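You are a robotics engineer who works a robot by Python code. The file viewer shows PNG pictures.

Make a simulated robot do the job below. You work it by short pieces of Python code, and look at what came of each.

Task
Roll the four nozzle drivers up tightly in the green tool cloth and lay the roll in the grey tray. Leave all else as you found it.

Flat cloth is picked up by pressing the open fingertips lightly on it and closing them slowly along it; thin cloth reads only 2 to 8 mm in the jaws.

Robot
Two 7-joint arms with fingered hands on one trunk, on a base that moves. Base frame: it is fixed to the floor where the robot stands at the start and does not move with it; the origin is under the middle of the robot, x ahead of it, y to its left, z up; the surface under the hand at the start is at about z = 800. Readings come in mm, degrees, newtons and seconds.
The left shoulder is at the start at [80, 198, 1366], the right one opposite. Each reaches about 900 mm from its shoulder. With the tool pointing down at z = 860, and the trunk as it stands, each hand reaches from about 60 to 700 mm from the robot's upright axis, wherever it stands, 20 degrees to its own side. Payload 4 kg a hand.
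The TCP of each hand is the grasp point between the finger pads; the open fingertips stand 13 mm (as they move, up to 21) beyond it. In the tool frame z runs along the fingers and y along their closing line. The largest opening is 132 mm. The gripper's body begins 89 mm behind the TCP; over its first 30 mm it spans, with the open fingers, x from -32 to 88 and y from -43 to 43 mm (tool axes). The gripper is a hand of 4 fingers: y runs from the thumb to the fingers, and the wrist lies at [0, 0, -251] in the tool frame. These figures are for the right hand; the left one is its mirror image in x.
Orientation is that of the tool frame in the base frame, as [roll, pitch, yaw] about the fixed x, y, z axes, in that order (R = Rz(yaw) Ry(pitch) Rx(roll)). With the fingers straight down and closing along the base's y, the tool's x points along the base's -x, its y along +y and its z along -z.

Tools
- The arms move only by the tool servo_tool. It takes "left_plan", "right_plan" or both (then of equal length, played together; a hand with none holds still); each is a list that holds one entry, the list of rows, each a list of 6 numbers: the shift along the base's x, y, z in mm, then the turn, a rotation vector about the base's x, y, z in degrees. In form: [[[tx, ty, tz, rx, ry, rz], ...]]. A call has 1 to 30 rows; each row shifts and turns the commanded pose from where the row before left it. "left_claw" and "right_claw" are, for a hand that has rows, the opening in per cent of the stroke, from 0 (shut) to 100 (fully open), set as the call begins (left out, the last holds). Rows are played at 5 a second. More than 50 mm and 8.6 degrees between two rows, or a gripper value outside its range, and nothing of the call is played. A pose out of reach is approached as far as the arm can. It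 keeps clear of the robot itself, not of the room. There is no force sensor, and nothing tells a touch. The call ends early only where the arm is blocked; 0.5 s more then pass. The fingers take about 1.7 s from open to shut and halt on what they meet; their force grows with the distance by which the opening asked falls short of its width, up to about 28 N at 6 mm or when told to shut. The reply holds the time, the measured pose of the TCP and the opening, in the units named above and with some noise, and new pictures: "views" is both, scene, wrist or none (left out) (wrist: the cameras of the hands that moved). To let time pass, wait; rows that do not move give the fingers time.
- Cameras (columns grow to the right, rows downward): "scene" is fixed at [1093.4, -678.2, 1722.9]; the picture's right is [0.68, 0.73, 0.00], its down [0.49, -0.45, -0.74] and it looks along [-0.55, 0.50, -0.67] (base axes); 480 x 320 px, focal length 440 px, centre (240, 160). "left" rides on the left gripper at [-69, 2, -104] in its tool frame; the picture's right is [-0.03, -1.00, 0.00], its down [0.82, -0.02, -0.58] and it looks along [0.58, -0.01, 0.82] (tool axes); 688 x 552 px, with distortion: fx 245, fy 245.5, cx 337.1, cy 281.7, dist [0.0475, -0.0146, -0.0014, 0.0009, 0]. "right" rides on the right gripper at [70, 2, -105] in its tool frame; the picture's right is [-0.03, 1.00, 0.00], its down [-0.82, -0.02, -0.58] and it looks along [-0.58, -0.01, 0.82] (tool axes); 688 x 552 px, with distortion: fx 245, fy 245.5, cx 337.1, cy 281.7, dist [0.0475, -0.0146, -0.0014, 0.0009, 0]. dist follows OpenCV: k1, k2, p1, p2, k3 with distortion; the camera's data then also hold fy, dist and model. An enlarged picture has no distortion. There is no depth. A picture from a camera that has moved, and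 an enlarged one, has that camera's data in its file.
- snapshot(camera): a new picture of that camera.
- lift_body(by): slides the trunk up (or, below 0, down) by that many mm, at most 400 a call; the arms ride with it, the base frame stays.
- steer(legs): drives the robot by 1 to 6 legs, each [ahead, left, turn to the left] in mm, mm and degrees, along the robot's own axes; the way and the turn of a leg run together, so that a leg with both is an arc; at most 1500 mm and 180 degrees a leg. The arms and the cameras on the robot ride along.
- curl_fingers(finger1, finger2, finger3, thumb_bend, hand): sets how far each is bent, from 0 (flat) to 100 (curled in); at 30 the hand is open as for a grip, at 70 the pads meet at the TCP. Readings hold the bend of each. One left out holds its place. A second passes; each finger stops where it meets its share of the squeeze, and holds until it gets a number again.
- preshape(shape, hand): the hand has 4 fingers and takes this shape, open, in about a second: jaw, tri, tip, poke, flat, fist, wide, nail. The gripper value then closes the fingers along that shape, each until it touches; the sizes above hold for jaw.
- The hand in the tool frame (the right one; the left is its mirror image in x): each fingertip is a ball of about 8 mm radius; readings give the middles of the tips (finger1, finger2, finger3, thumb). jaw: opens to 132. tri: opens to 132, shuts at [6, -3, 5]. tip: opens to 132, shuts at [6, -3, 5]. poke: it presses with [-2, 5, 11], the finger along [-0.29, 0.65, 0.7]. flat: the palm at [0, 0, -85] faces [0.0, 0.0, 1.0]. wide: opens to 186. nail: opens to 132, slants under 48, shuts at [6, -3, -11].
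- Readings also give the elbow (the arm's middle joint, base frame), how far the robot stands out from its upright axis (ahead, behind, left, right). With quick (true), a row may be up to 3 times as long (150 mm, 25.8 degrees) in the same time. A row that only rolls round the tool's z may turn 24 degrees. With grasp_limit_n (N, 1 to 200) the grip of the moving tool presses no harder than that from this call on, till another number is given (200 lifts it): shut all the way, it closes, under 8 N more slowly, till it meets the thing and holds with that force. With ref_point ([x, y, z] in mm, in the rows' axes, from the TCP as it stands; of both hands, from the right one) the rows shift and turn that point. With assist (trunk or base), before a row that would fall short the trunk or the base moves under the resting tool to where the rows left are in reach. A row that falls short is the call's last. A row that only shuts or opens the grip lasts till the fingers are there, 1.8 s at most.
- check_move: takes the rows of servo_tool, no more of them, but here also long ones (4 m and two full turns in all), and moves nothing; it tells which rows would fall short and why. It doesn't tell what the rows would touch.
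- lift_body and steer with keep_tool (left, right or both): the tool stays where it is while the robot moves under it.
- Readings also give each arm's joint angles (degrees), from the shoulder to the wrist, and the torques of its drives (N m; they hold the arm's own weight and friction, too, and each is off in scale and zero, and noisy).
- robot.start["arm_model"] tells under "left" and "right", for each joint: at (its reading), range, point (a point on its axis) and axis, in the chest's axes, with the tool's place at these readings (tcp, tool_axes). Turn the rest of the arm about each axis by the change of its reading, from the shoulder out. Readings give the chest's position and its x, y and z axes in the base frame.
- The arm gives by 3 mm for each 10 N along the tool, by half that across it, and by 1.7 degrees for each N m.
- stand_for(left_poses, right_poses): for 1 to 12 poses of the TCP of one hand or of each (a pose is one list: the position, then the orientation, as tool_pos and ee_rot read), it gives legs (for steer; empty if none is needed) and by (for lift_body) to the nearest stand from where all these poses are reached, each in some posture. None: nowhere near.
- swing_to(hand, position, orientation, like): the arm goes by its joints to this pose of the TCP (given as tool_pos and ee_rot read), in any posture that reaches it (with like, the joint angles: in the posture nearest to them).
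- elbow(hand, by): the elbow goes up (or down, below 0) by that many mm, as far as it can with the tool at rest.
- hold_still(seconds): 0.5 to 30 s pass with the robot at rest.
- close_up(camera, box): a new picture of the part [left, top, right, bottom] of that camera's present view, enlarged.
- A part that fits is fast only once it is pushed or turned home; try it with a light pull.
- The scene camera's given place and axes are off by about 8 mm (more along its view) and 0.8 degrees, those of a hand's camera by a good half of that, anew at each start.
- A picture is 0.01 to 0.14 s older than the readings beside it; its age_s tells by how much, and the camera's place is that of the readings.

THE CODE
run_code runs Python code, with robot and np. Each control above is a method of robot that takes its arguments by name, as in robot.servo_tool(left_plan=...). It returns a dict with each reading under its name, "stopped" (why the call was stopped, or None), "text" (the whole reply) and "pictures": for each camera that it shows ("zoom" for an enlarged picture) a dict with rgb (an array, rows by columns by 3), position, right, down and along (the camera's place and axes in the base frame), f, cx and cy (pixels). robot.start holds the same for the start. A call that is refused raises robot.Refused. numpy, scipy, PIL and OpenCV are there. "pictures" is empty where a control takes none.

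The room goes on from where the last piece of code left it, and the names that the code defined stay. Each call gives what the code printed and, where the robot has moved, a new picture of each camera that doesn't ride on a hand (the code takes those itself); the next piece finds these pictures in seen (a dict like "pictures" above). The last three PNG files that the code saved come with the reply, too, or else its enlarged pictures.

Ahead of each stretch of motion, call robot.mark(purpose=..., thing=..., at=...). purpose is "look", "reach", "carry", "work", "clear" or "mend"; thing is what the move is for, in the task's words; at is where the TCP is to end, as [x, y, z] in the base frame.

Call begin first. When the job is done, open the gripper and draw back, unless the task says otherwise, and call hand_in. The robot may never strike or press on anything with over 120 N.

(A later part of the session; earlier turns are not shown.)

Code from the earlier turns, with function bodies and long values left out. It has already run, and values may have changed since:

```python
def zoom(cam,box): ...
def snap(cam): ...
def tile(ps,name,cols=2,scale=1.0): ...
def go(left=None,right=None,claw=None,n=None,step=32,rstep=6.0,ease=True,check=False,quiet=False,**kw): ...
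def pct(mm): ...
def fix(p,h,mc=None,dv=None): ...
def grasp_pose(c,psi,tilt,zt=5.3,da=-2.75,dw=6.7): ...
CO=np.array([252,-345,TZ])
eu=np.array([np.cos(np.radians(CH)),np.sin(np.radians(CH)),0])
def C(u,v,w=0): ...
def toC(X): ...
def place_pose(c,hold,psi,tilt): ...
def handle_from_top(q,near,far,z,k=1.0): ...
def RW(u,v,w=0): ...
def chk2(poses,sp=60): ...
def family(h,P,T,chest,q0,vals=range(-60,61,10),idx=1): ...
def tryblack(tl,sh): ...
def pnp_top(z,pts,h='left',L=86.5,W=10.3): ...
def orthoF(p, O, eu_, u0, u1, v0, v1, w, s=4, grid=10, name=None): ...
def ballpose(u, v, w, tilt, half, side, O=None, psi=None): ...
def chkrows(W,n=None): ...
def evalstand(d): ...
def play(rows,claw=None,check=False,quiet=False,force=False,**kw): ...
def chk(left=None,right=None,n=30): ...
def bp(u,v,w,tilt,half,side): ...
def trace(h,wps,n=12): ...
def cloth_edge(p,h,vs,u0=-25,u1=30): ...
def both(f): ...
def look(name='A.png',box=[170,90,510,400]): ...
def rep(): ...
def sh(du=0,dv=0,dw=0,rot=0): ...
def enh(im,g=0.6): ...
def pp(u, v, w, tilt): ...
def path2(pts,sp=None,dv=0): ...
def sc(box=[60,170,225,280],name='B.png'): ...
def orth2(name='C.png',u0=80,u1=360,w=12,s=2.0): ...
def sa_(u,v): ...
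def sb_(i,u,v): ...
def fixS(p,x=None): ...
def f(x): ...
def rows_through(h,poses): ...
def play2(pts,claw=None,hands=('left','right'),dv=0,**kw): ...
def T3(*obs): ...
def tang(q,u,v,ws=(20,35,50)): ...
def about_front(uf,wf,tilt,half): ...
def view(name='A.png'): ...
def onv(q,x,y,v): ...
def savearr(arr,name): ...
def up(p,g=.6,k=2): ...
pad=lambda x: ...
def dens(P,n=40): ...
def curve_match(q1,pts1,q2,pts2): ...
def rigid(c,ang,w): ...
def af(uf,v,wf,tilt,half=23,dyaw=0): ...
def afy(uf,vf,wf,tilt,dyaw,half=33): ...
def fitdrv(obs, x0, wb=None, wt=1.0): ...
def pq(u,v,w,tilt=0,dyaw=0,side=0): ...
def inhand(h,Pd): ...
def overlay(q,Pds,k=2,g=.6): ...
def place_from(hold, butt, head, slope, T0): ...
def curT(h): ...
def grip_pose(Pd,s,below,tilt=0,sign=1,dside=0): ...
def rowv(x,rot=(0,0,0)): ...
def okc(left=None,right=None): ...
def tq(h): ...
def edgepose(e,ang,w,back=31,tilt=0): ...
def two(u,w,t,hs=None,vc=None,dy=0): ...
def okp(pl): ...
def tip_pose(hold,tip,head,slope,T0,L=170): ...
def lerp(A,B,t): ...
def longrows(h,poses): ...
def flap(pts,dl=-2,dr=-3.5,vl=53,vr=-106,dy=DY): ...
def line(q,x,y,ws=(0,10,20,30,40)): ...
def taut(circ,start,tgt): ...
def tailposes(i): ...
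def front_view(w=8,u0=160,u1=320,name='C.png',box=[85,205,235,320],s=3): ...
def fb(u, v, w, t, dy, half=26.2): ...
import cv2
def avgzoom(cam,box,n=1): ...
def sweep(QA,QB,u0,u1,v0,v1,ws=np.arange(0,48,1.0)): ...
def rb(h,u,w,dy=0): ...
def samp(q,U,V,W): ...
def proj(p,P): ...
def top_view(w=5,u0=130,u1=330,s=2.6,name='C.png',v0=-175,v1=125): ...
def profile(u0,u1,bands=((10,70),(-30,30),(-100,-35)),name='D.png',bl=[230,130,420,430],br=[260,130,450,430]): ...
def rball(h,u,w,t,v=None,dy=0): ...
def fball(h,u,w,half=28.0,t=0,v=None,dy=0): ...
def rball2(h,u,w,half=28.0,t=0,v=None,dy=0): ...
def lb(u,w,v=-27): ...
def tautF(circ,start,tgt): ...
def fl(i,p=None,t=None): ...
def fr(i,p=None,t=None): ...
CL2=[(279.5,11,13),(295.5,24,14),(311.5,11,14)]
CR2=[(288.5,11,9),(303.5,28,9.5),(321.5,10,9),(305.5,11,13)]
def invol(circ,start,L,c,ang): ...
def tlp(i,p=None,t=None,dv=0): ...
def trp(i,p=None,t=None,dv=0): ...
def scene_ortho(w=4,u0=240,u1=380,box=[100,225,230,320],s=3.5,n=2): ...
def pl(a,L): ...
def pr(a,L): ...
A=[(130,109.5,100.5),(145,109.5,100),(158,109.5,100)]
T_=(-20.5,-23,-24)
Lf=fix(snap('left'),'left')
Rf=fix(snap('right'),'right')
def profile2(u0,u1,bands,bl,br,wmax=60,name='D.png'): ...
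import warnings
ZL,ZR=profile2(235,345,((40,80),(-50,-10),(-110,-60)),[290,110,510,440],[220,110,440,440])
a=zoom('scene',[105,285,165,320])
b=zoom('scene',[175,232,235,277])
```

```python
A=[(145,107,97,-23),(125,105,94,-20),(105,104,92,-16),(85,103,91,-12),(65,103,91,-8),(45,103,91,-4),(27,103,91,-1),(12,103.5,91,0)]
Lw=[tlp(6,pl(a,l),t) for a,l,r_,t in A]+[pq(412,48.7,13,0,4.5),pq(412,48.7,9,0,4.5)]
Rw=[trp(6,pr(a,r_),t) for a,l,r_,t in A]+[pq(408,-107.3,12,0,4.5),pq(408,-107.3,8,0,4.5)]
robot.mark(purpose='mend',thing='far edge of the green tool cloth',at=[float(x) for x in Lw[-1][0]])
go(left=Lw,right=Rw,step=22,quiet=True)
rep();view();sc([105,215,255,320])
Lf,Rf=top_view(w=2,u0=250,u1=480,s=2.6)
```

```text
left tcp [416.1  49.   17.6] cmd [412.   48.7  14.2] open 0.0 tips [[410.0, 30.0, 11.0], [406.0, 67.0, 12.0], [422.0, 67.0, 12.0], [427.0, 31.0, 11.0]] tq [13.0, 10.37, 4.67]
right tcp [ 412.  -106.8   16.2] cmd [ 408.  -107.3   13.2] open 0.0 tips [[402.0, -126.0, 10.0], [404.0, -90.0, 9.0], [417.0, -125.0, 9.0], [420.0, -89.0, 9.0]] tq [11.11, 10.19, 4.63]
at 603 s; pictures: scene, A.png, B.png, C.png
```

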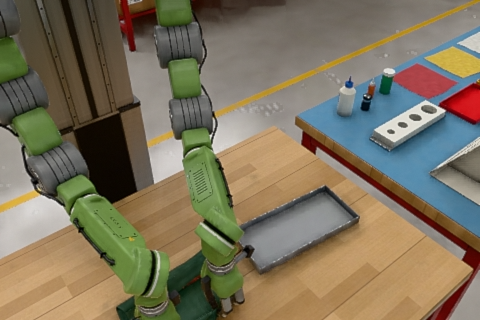

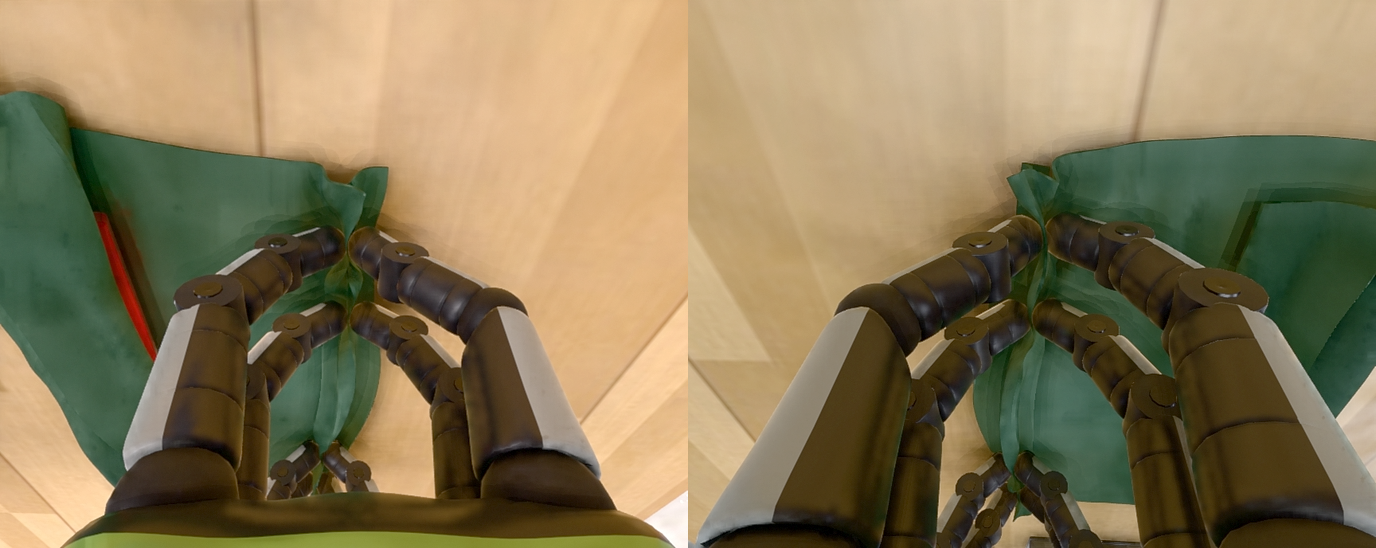

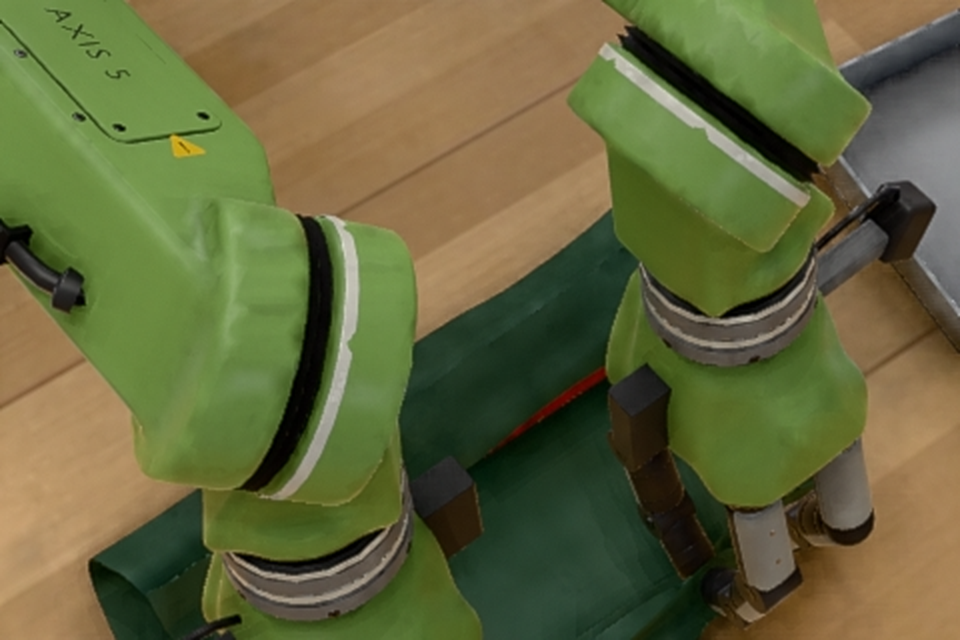

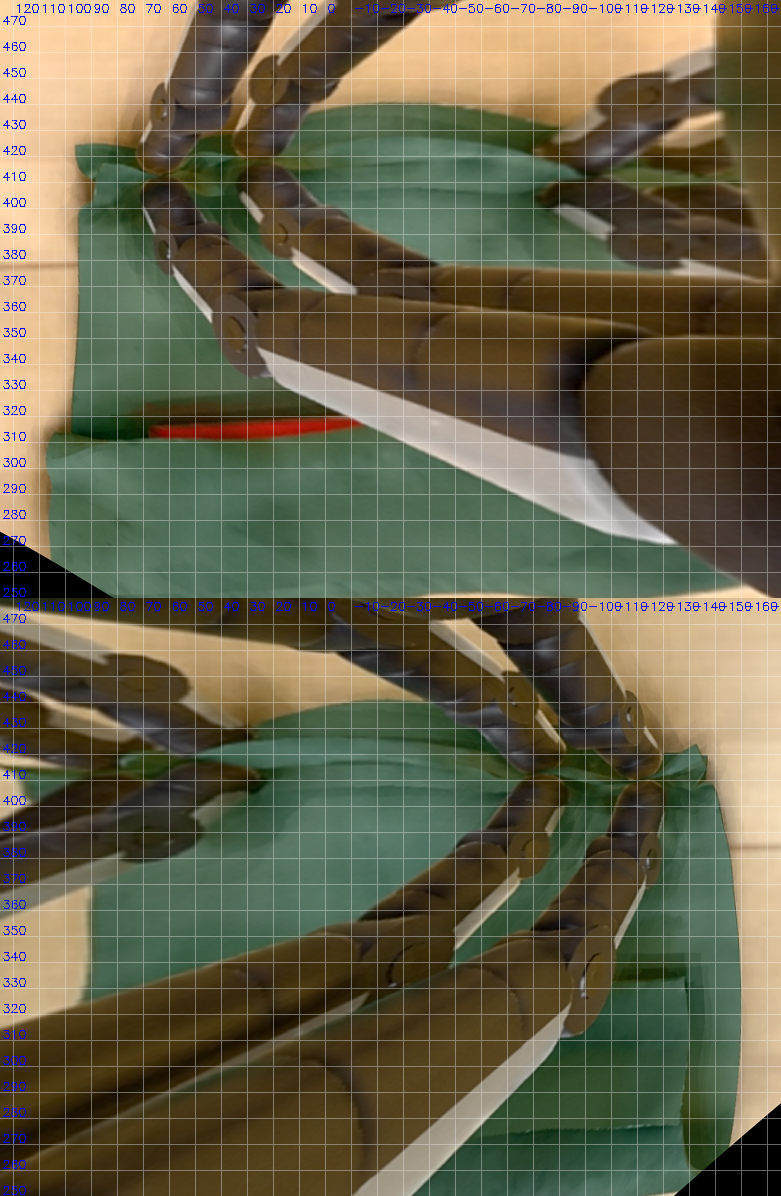

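```python
a=zoom('left',[280,150,410,330]);b=zoom('right',[270,150,400,330]);tile([enh(a['rgb'],.6),enh(b['rgb'],.6)],'A.png')
a=zoom('scene',[150,285,215,320]);b=zoom('scene',[205,280,265,320]);tile([enh(a['rgb'],.6),enh(b['rgb'],.6)],'B.png')
```

```text
at 608 s; pictures: A.png, B.png
```

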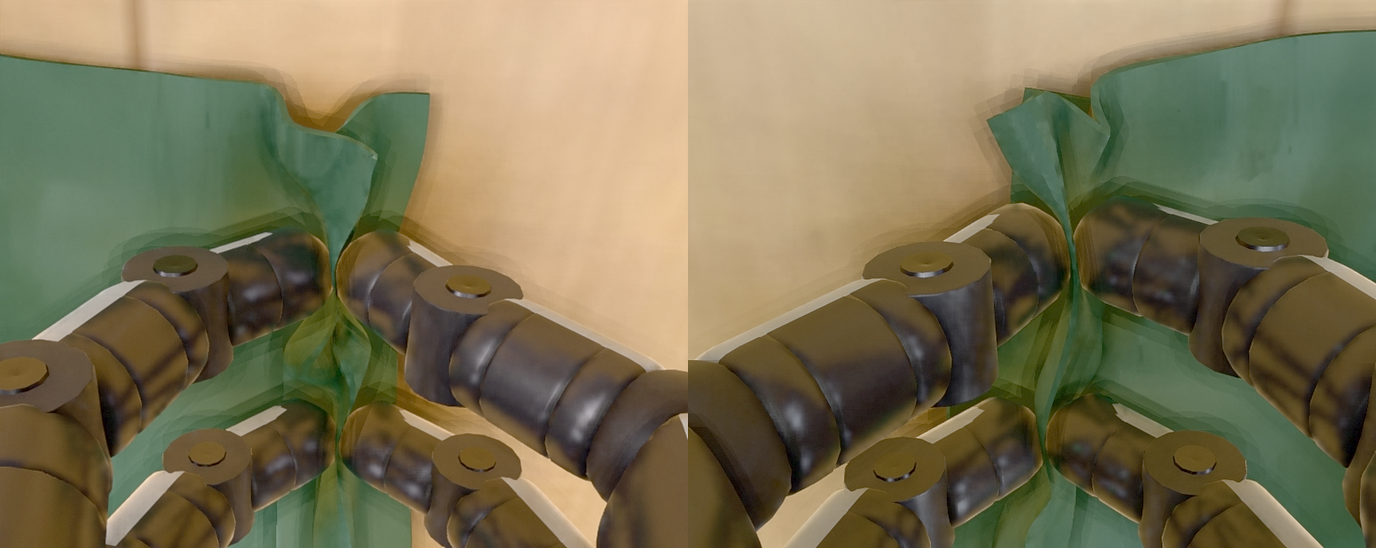

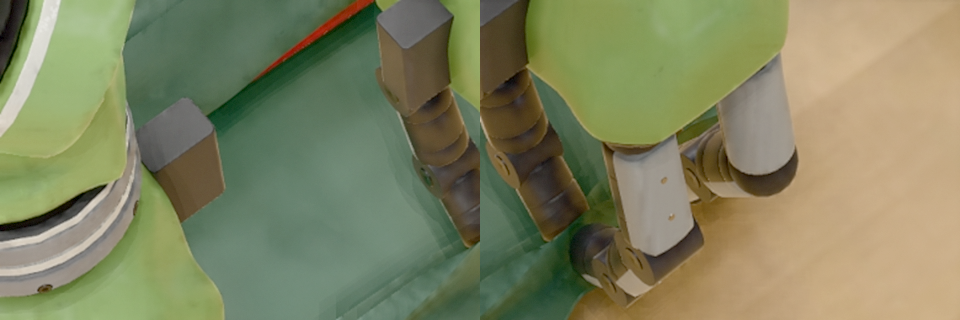

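```python
robot.mark(purpose='mend',thing='far edge of the green tool cloth',at=[float(x) for x in pq(432,50,8.5,0,4.5)[0]])
go(left=[pq(410,48.7,27,0,4.5),pq(406,48.4,17,0,4.5),pq(398,48,11.5,0,4.5),pq(396,47.8,9,0,4.5)],
   right=[pq(406,-107.3,26,0,4.5),pq(402,-107.6,16,0,4.5),pq(394,-108,10.5,0,4.5),pq(392,-108.2,8,0,4.5)],step=10,quiet=True)
rep()
a=zoom('left',[280,150,410,330]);b=zoom('right',[270,150,400,330]);tile([enh(a['rgb'],.6),enh(b['rgb'],.6)],'A.png')
```

```text
left tcp [398.8  46.9  15.8] cmd [396.   47.8  14.2] open 0.0 tips [[394.0, 28.0, 10.0], [388.0, 65.0, 10.0], [405.0, 65.0, 11.0], [410.0, 29.0, 10.0]] tq [12.28, 9.99, 4.5]
right tcp [ 397.5 -109.3   17.7] cmd [ 392.  -108.2   13.2] open 0.0 tips [[388.0, -128.0, 11.0], [389.0, -93.0, 11.0], [403.0, -128.0, 11.0], [405.0, -91.0, 11.0]] tq [8.73, 9.15, 4.06]
at 610 s; pictures: scene, A.png
```

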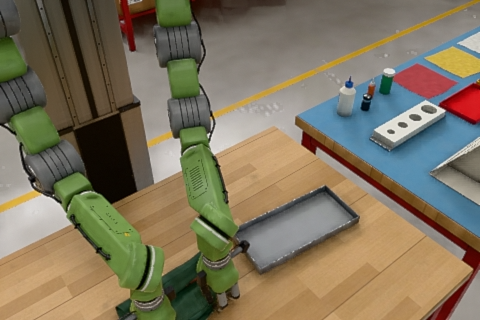

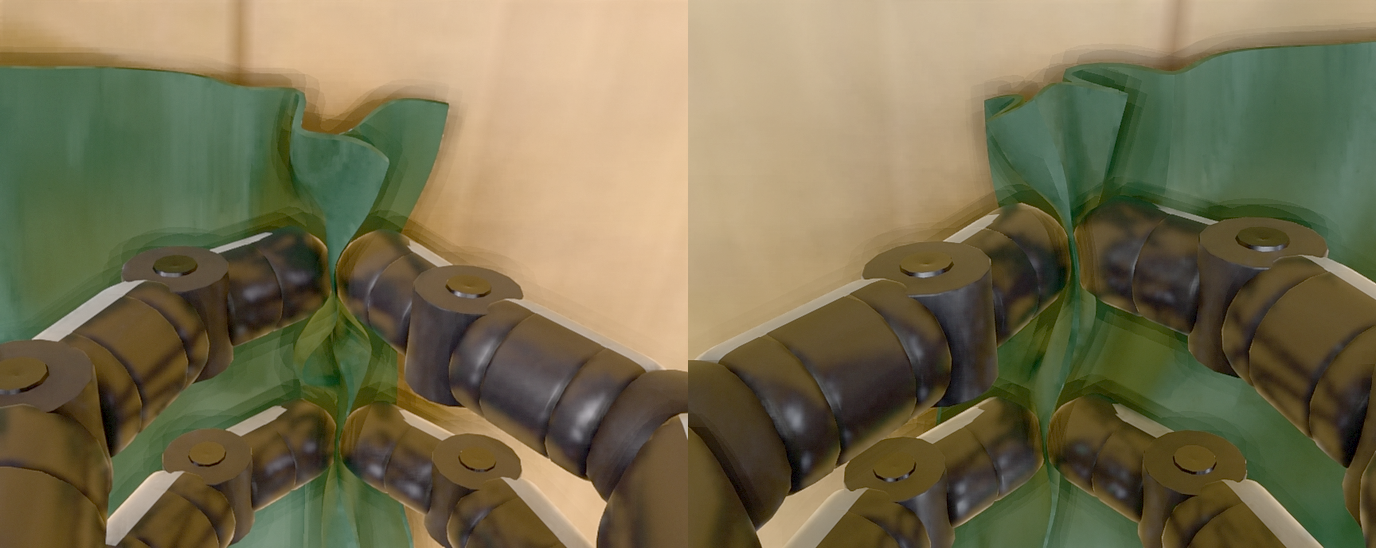

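```python
rows=[sh(0,0,-0.9)]
play({'left':rows,'right':rows},quiet=True)
rows=[sh(6,.4),sh(8,.5),sh(7,.5),sh(5,.3),sh(4,.3),sh(2,0.1),sh(0)]
play({'left':rows,'right':rows},claw={'left':pct(37),'right':pct(37)},quiet=True)
rep();view()
```

```text
left tcp [428.5  50.6  13.8] cmd [428.   49.9  13.3] open 18.6 tips [[417.0, 32.0, 11.0], [417.0, 68.0, 11.0], [439.0, 33.0, 11.0], [441.0, 71.0, 10.0]] tq [15.47, 11.3, 5.23]
right tcp [ 428.7 -106.2   13.5] cmd [ 424.  -106.1   12.3] open 19.6 tips [[419.0, -126.0, 10.0], [415.0, -89.0, 10.0], [444.0, -124.0, 11.0], [439.0, -88.0, 11.0]] tq [13.64, 11.07, 5.04]
at 613 s; pictures: scene, A.png
```

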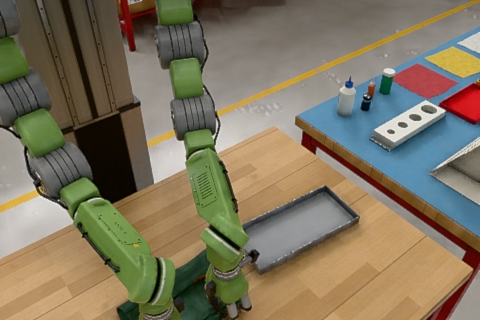

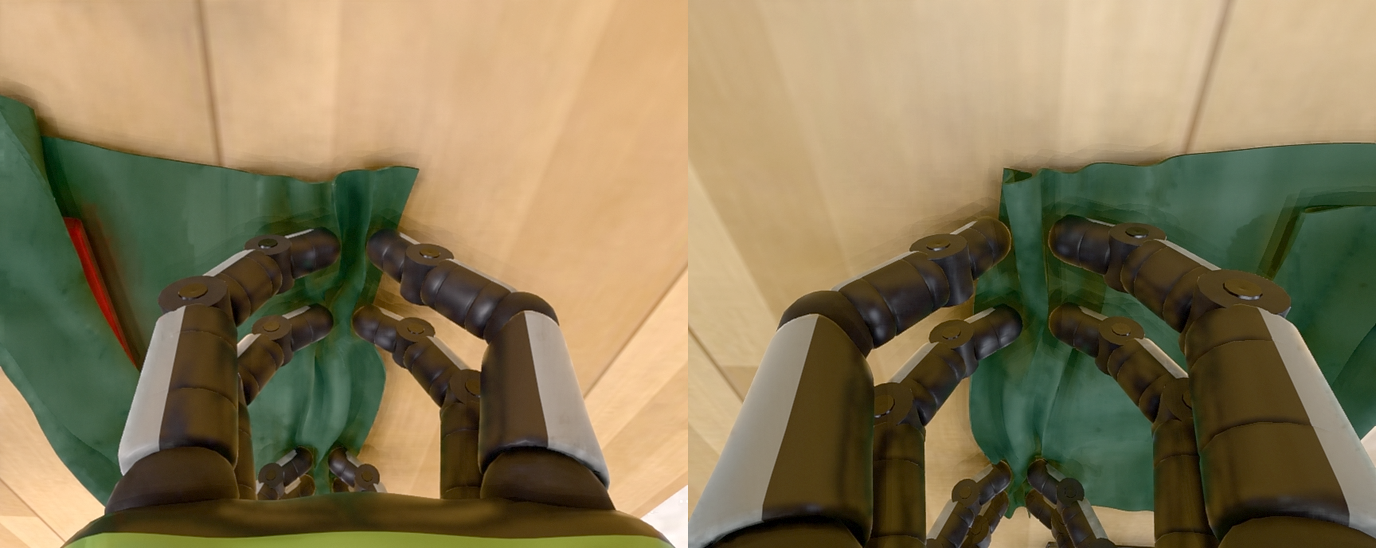

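```python
rows=[sh(0,0,1),sh(0,0,1),sh(0,0,1),sh(0,0,1),sh(0,0,4),sh(0,0,7),sh(0,0,5)]
play({'left':rows,'right':rows},quiet=True)
rep();view()
ZL=fix(avgzoom('left',[260,110,480,440],2),'left');ZR=fix(avgzoom('right',[220,110,440,440],2),'right')
savearr(np.vstack([enh(np.nan_to_num(orthoF(q,CO,eu,380,490,-175,125,1.5,s=4,grid=10)).clip(0,255),.7) for q in (ZL,ZR)]),'C.png')
```

```text
left tcp [430.3  49.1  31.8] cmd [428.   49.9  33.3] open 37.6 tips [[401.0, 65.0, 27.0], [405.0, 29.0, 27.0], [455.0, 70.0, 27.0], [458.0, 33.0, 27.0]] tq [15.25, 11.47, 5.48]
right tcp [ 427.9 -107.5   34.2] cmd [ 424.  -106.1   32.3] open 36.5 tips [[403.0, -127.0, 29.0], [400.0, -91.0, 29.0], [453.0, -88.0, 29.0], [455.0, -124.0, 30.0]] tq [13.15, 11.58, 5.42]
at 616 s; pictures: scene, A.png, C.png
```

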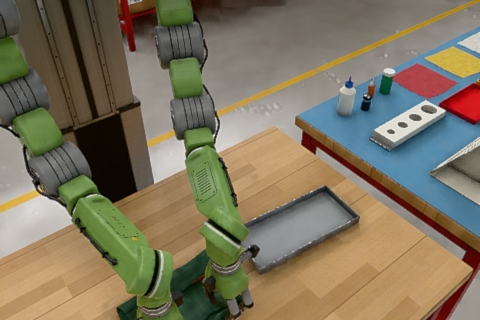

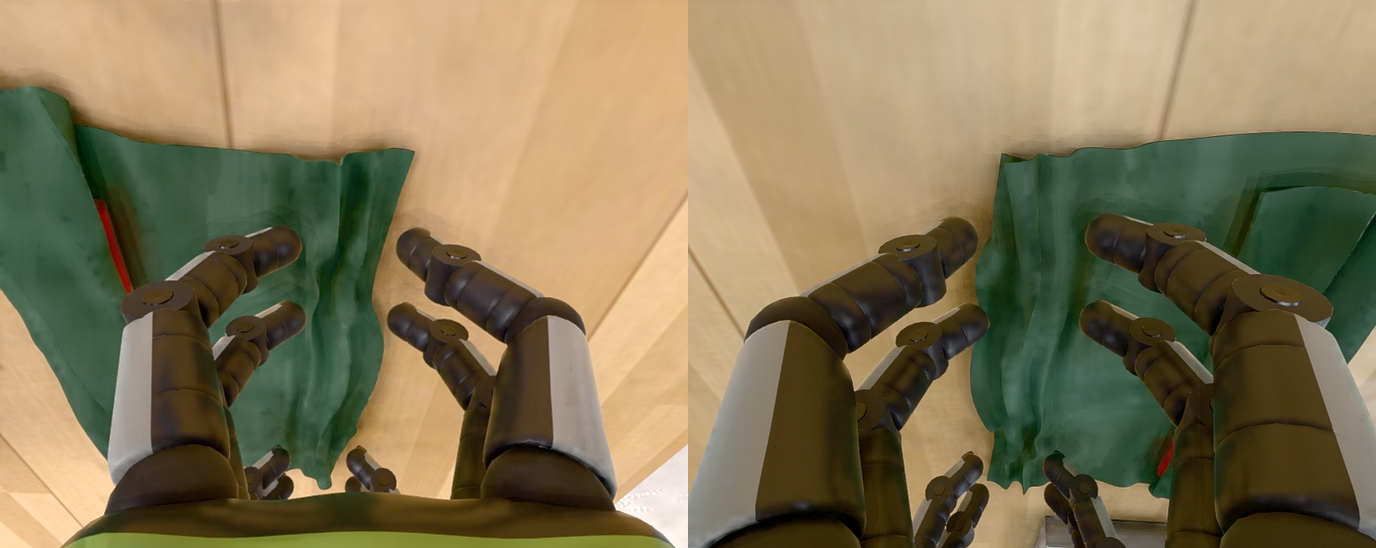

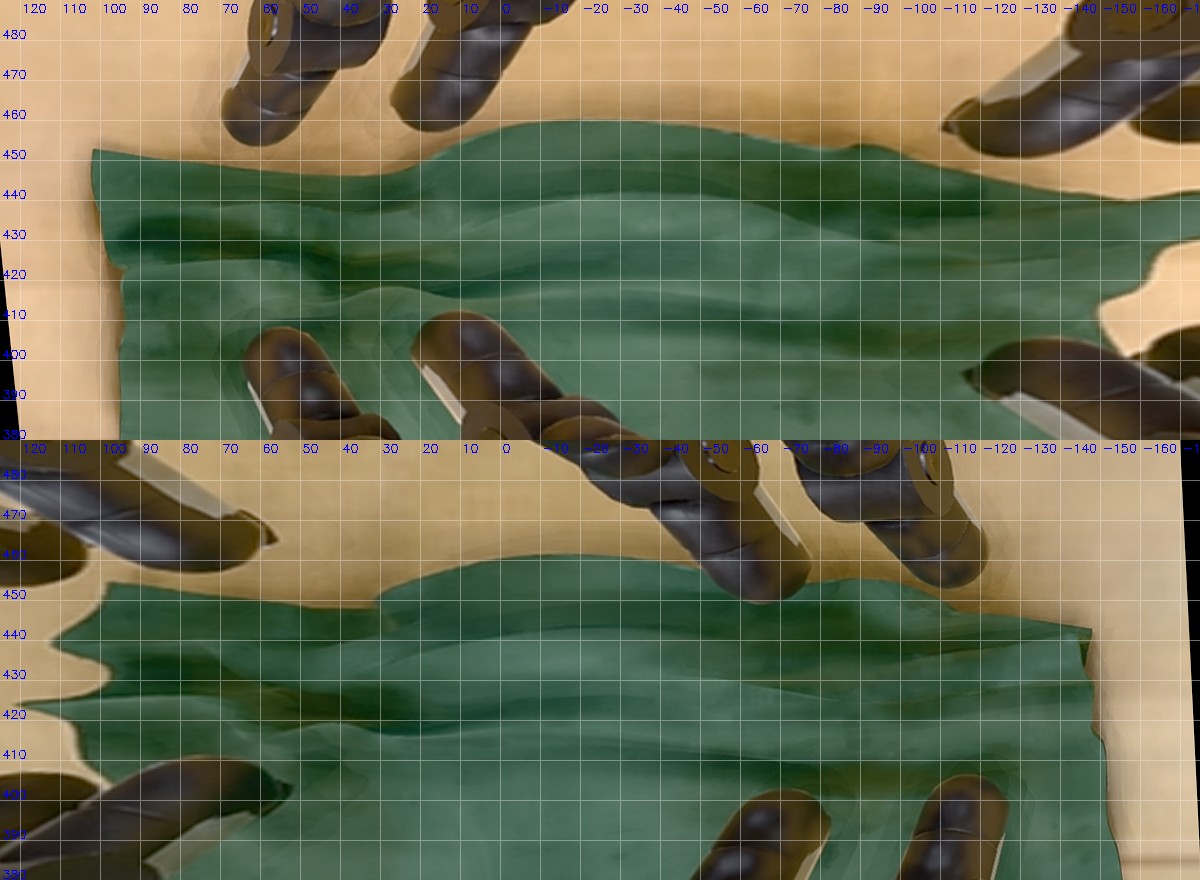

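```python
ZL,ZR=profile2(385,475,((55,80),(15,45),(-40,0),(-100,-75),(-135,-110)),[260,110,440,440],[250,110,430,440],wmax=25)
a=zoom('left',[290,140,410,290]);b=zoom('right',[270,140,390,290]);tile([enh(a['rgb'],.6),enh(b['rgb'],.6)],'A.png')
a=zoom('scene',[105,270,185,320]);b=zoom('scene',[150,240,230,293]);tile([enh(a['rgb'],.6),enh(b['rgb'],.6)],'B.png')
```

```text
55 80 [(388, 1), (403, 3), (408, 14), (418, 4), (423, 24), (433, 4), (438, 6), (443, 1), (448, 24), (453, 23), (458, 24), (463, 8), (468, 18)]
15 45 [(388, 16), (413, 23), (423, 24), (433, 7), (438, 10), (443, 6), (453, 24), (458, 24), (463, 8), (473, 8)]
-40 0 [(388, 23), (393, 21), (408, 4), (418, 8), (423, 22), (438, 10), (463, 11), (473, 6)]
-100 -75 [(388, 24), (393, 2), (408, 9), (413, 23), (418, 4), (428, 12), (438, 1), (448, 1), (453, 24), (458, 7), (468, 23)]
-135 -110 [(388, 1), (408, 4), (413, 12), (423, 22), (433, 17), (438, 0), (448, 7), (453, 24), (458, 9)]
at 616 s; pictures: D.png, A.png, B.png
```

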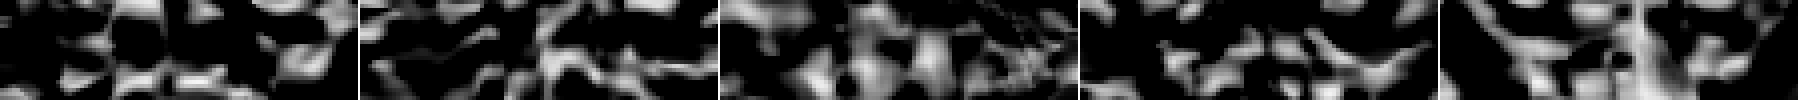

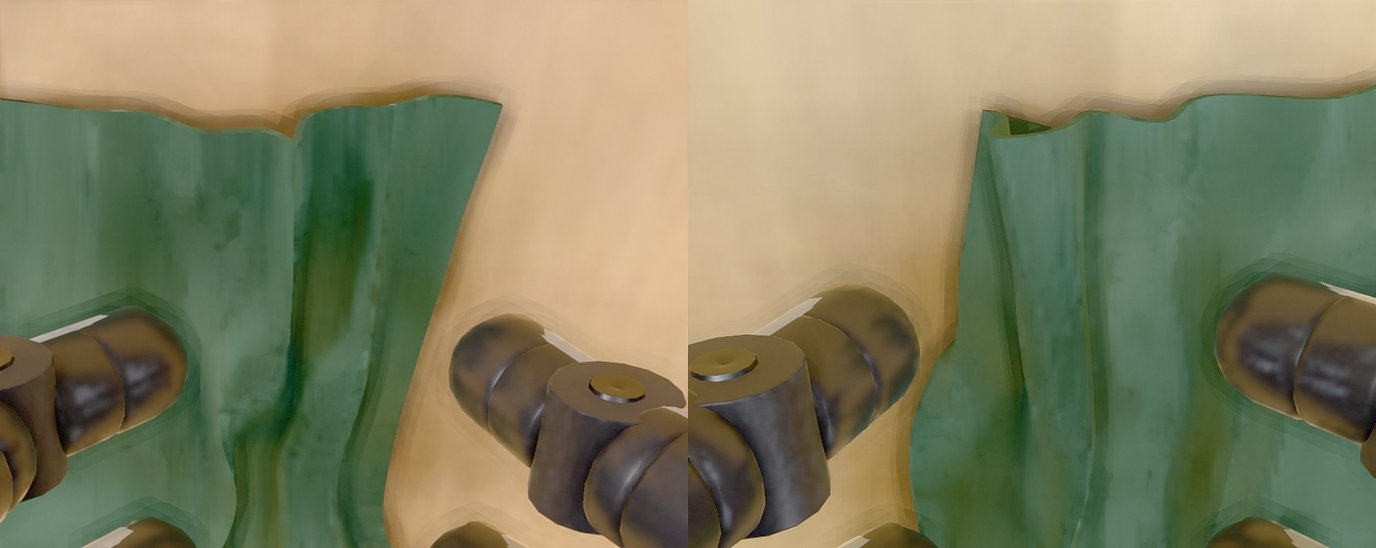

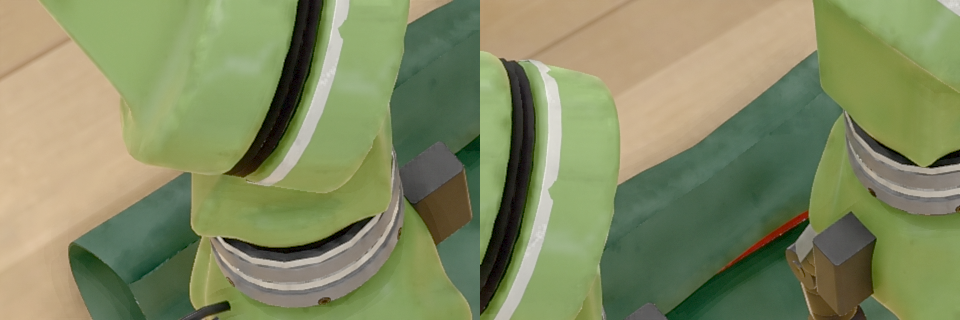

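```python
Lp=lambda u,w,t=-10:rball2('left',u,w,19.5,t,42,0)
Rp=lambda u,w,t=-10:rball2('right',u,w,19.5,t,-82,2)
print(okc(left=[Lp(443,16),Lp(443.5,8),Lp(464,8)],right=[Rp(450,16),Rp(450,8.8),Rp(464,8.8)]))
robot.mark(purpose='mend',thing='far edge of the green tool cloth',at=[float(x) for x in Lp(464,8)[0]])
go(left=[Lp(430,27,-6),Lp(443,18),Lp(443.5,8)],right=[Rp(432,28,-6),Rp(449.5,18),Rp(450,8.8)],claw={'left':pct(23),'right':pct(23)},step=16,quiet=True)
rep();view()
```

```text
ok
left tcp [463.7  41.2  16.6] cmd [460.3  42.   16.8] open 23.3 tips [[446.0, 24.0, 9.0], [446.0, 60.0, 9.0], [483.0, 23.0, 14.0], [483.0, 61.0, 15.0]] tq [13.97, 10.77, 5.22]
right tcp [467.2 -82.5  17.8] cmd [465.  -82.   15.8] open 23.2 tips [[450.0, -101.0, 10.0], [448.0, -65.0, 10.0], [487.0, -100.0, 16.0], [487.0, -63.0, 17.0]] tq [13.49, 11.64, 5.96]
at 617 s; pictures: scene, A.png
```

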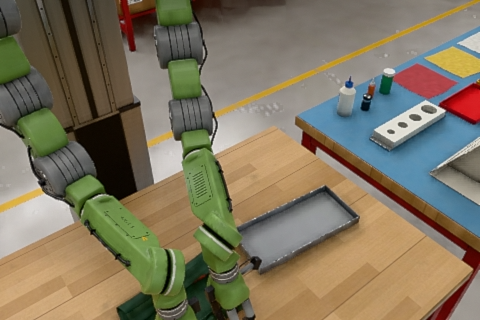

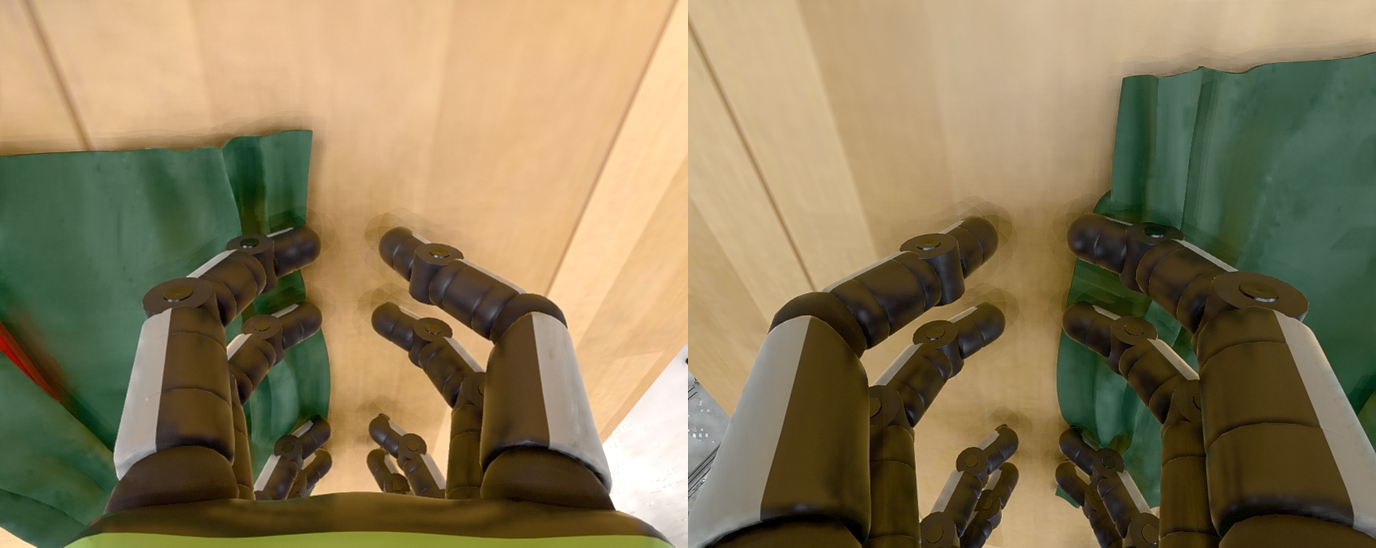

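```python
go(left=[Lp(465,8)],right=[Rp(465,8.8)],step=7,quiet=True)
rep();view()
```

```text
left tcp [483.4  42.1  18.1] cmd [481.8  42.   16.8] open 23.6 tips [[465.0, 24.0, 9.0], [464.0, 59.0, 10.0], [504.0, 24.0, 17.0], [503.0, 61.0, 16.0]] tq [14.98, 10.62, 4.56]
right tcp [481.6 -82.   18.6] cmd [480.  -82.   15.8] open 23.1 tips [[465.0, -101.0, 10.0], [462.0, -65.0, 10.0], [502.0, -100.0, 17.0], [501.0, -63.0, 18.0]] tq [13.52, 10.91, 5.23]
at 619 s; pictures: scene, A.png
```

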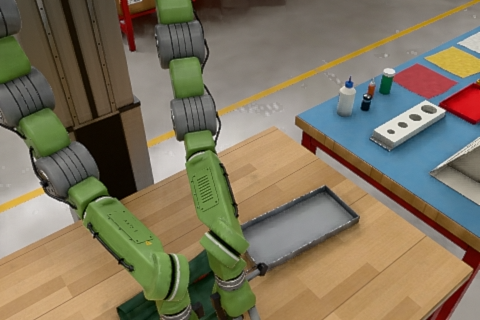

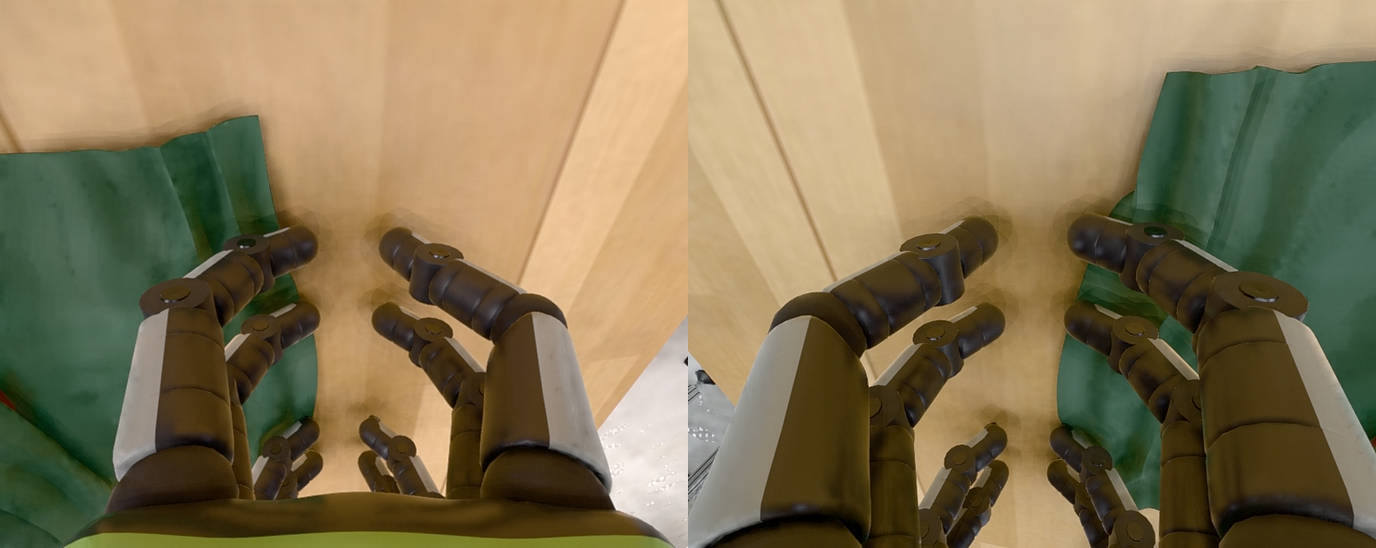

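```python
robot.mark(purpose='reach',thing='far edge of the green tool cloth',at=[float(x) for x in pq(440,42,7,0,0)[0]])
go(left=[Lp(465,16),pq(465,42,29,-5,0),pq(442,42,30,0,0)],right=[Rp(465,17),pq(464,-82,28,-5,2),pq(444,-82,28,0,2)],step=18,quiet=True)
rep();view()
def edge_view(u0=390,u1=490):
    ZL=fix(avgzoom('left',[260,90,480,440],2),'left');ZR=fix(avgzoom('right',[220,90,440,440],2),'right')
    savearr(np.vstack([enh(np.nan_to_num(orthoF(q,CO,eu,u0,u1,-175,125,1.5,s=4,grid=10)).clip(0,255),.7) for q in (ZL,ZR)]),'C.png')
edge_view()
```

```text
left tcp [443.7  43.   34.1] cmd [442.   42.   35.2] open 23.7 tips [[424.0, 25.0, 29.0], [425.0, 61.0, 29.0], [464.0, 25.0, 29.0], [463.0, 62.0, 29.0]] tq [16.27, 12.25, 5.74]
right tcp [445.2 -81.9  35.1] cmd [444.  -82.   33.2] open 23.1 tips [[425.0, -64.0, 28.0], [426.0, -101.0, 29.0], [464.0, -100.0, 30.0], [465.0, -63.0, 31.0]] tq [14.74, 11.87, 5.34]
at 620 s; pictures: scene, A.png, C.png
```

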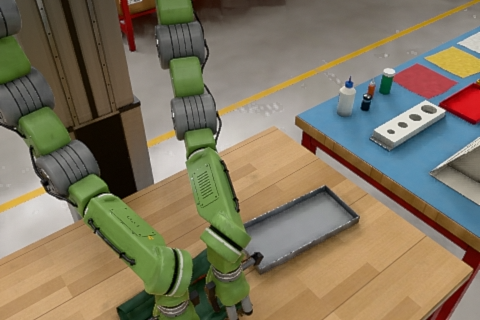

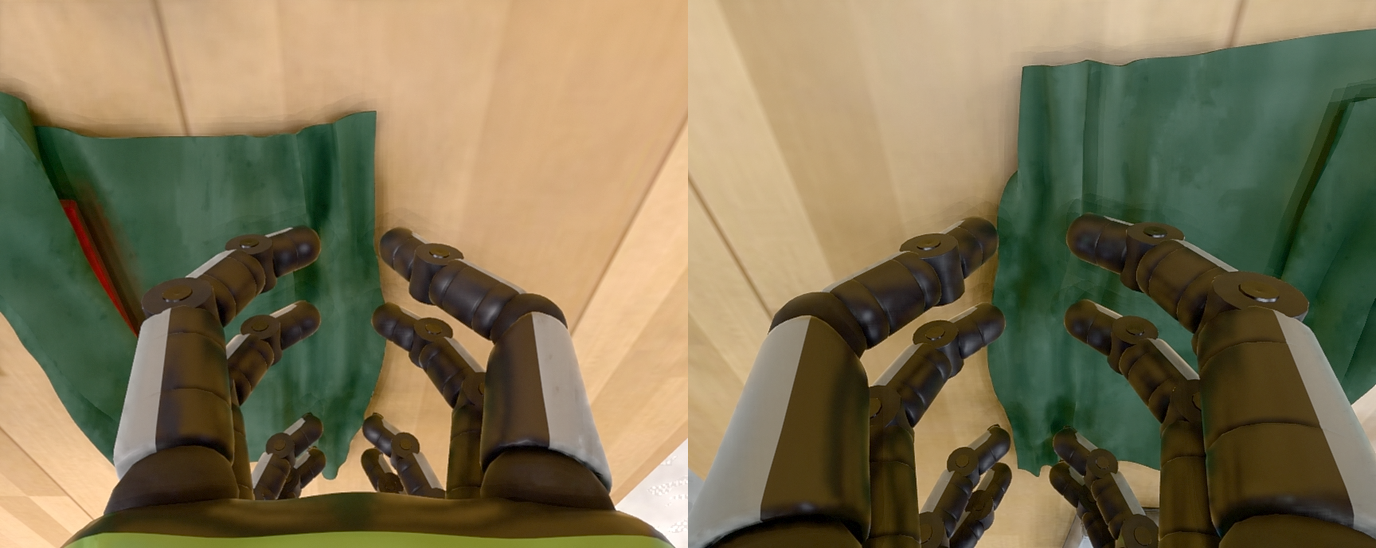

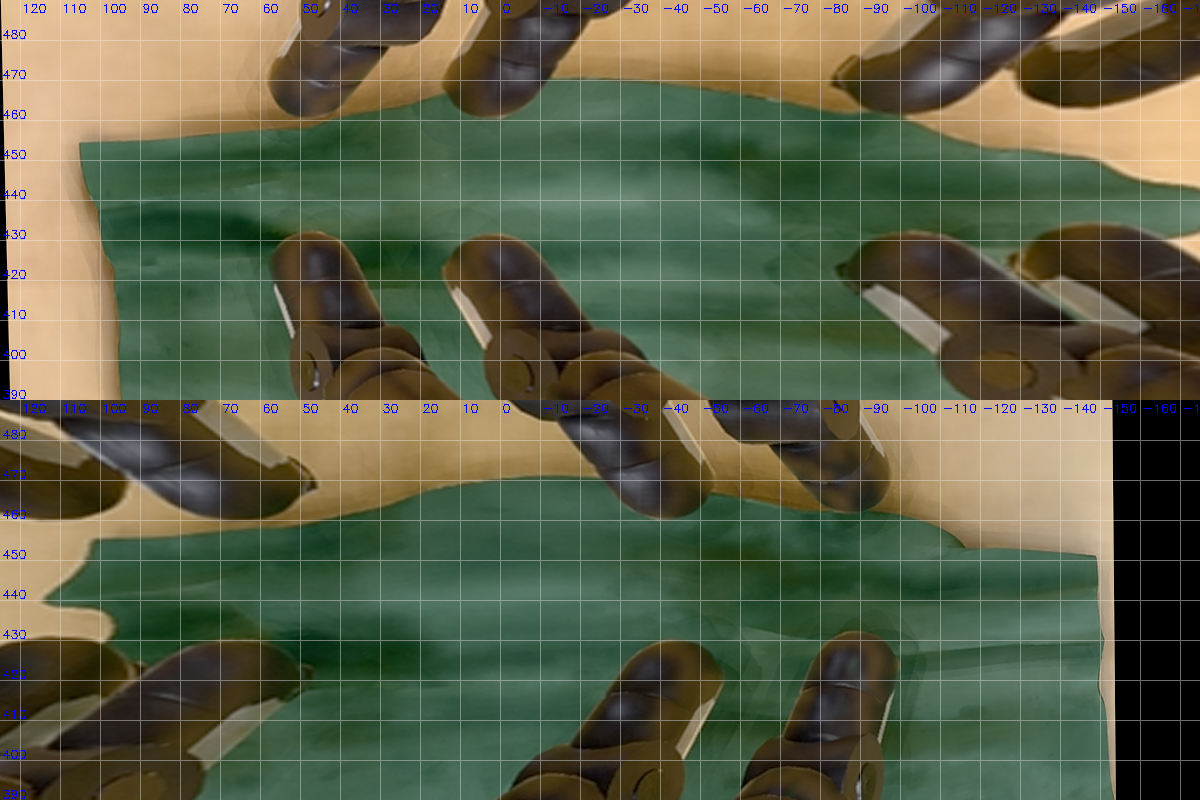

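```python
tL=pq(439.3,42,7,0,8);tR=pq(440.3,-82,6.3,0,-6)
go(left=[pq(439.6,42,18,0,7),tL],right=[pq(440.6,-82,17,0,-5),tR],claw={'left':pct(20),'right':pct(22)},step=10,quiet=True)
rep()
a=zoom('left',[280,160,410,340]);b=zoom('right',[270,160,400,340]);tile([enh(a['rgb'],.6),enh(b['rgb'],.6)],'A.png')
```

```text
left tcp [440.7  41.3  14.4] cmd [439.3  42.   12.2] open 20.1 tips [[422.0, 57.0, 10.0], [427.0, 21.0, 10.0], [460.0, 26.0, 8.0], [456.0, 62.0, 10.0]] tq [13.57, 10.4, 4.3]
right tcp [441.7 -82.4  14. ] cmd [440.3 -82.   11.5] open 22.4 tips [[421.0, -99.0, 9.0], [424.0, -62.0, 10.0], [458.0, -103.0, 9.0], [463.0, -67.0, 9.0]] tq [13.55, 10.32, 4.52]
at 622 s; pictures: scene, A.png
```

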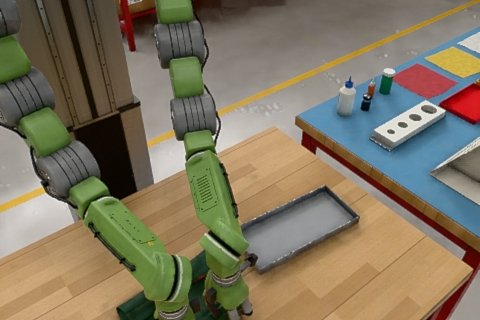

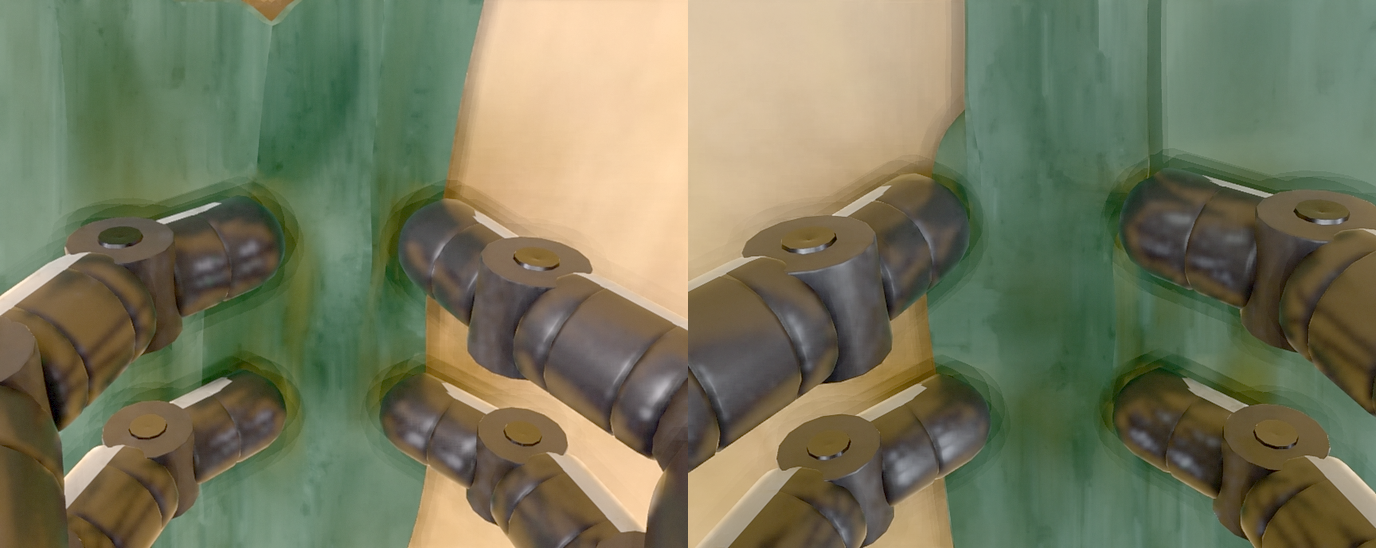

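```python
robot.mark(purpose='work',thing='far edge of the green tool cloth',at=[float(x) for x in pq(430,41,7,0,8)[0]])
play({'left':[sh(-4,-0.5),sh(-4.5,-0.6),sh(0),sh(0),sh(0)],'right':[sh(-4.5,0.4),sh(-5,0.5),sh(0),sh(0),sh(0)]},claw={'left':0,'right':0},quiet=True,grasp_limit_n=14)
rep()
a=zoom('left',[280,130,410,340]);b=zoom('right',[270,130,400,340]);tile([enh(a['rgb'],.6),enh(b['rgb'],.6)],'A.png')
```

```text
left tcp [434.   40.2  14.9] cmd [430.8  40.9  12.2] open 0.1 tips [[423.0, 57.0, 9.0], [431.0, 22.0, 11.0], [438.0, 61.0, 9.0], [447.0, 23.0, 11.0]] tq [13.08, 8.4, 2.74]
right tcp [433.4 -81.5  16.2] cmd [430.8 -81.1  11.5] open 0.0 tips [[423.0, -99.0, 10.0], [431.0, -63.0, 9.0], [437.0, -100.0, 10.0], [444.0, -64.0, 10.0]] tq [10.53, 8.86, 3.44]
at 624 s; pictures: scene, A.png
```

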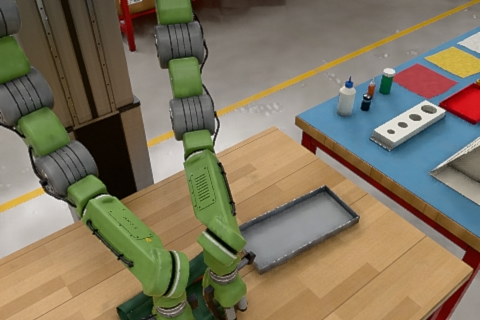

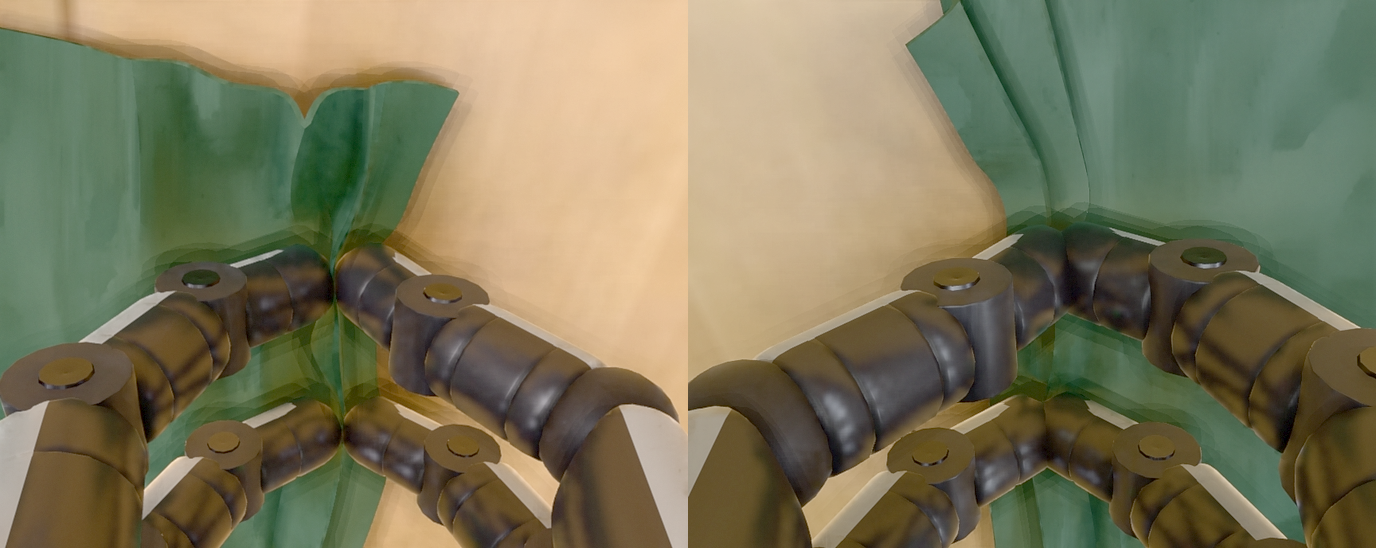

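```python
a=avgzoom('left',[310,205,370,320],2);b=avgzoom('right',[308,200,368,315],2);tile([enh(a['rgb'],.55),enh(b['rgb'],.55)],'A.png')
a=avgzoom('left',[300,310,390,430],2);b=avgzoom('right',[290,310,380,430],2);tile([enh(a['rgb'],.55),enh(b['rgb'],.55)],'B.png')
c=zoom('right',[250,60,420,260]);savearr(enh(c['rgb'],.6),'C.png')
```

```text
at 624 s; pictures: A.png, B.png, C.png
```

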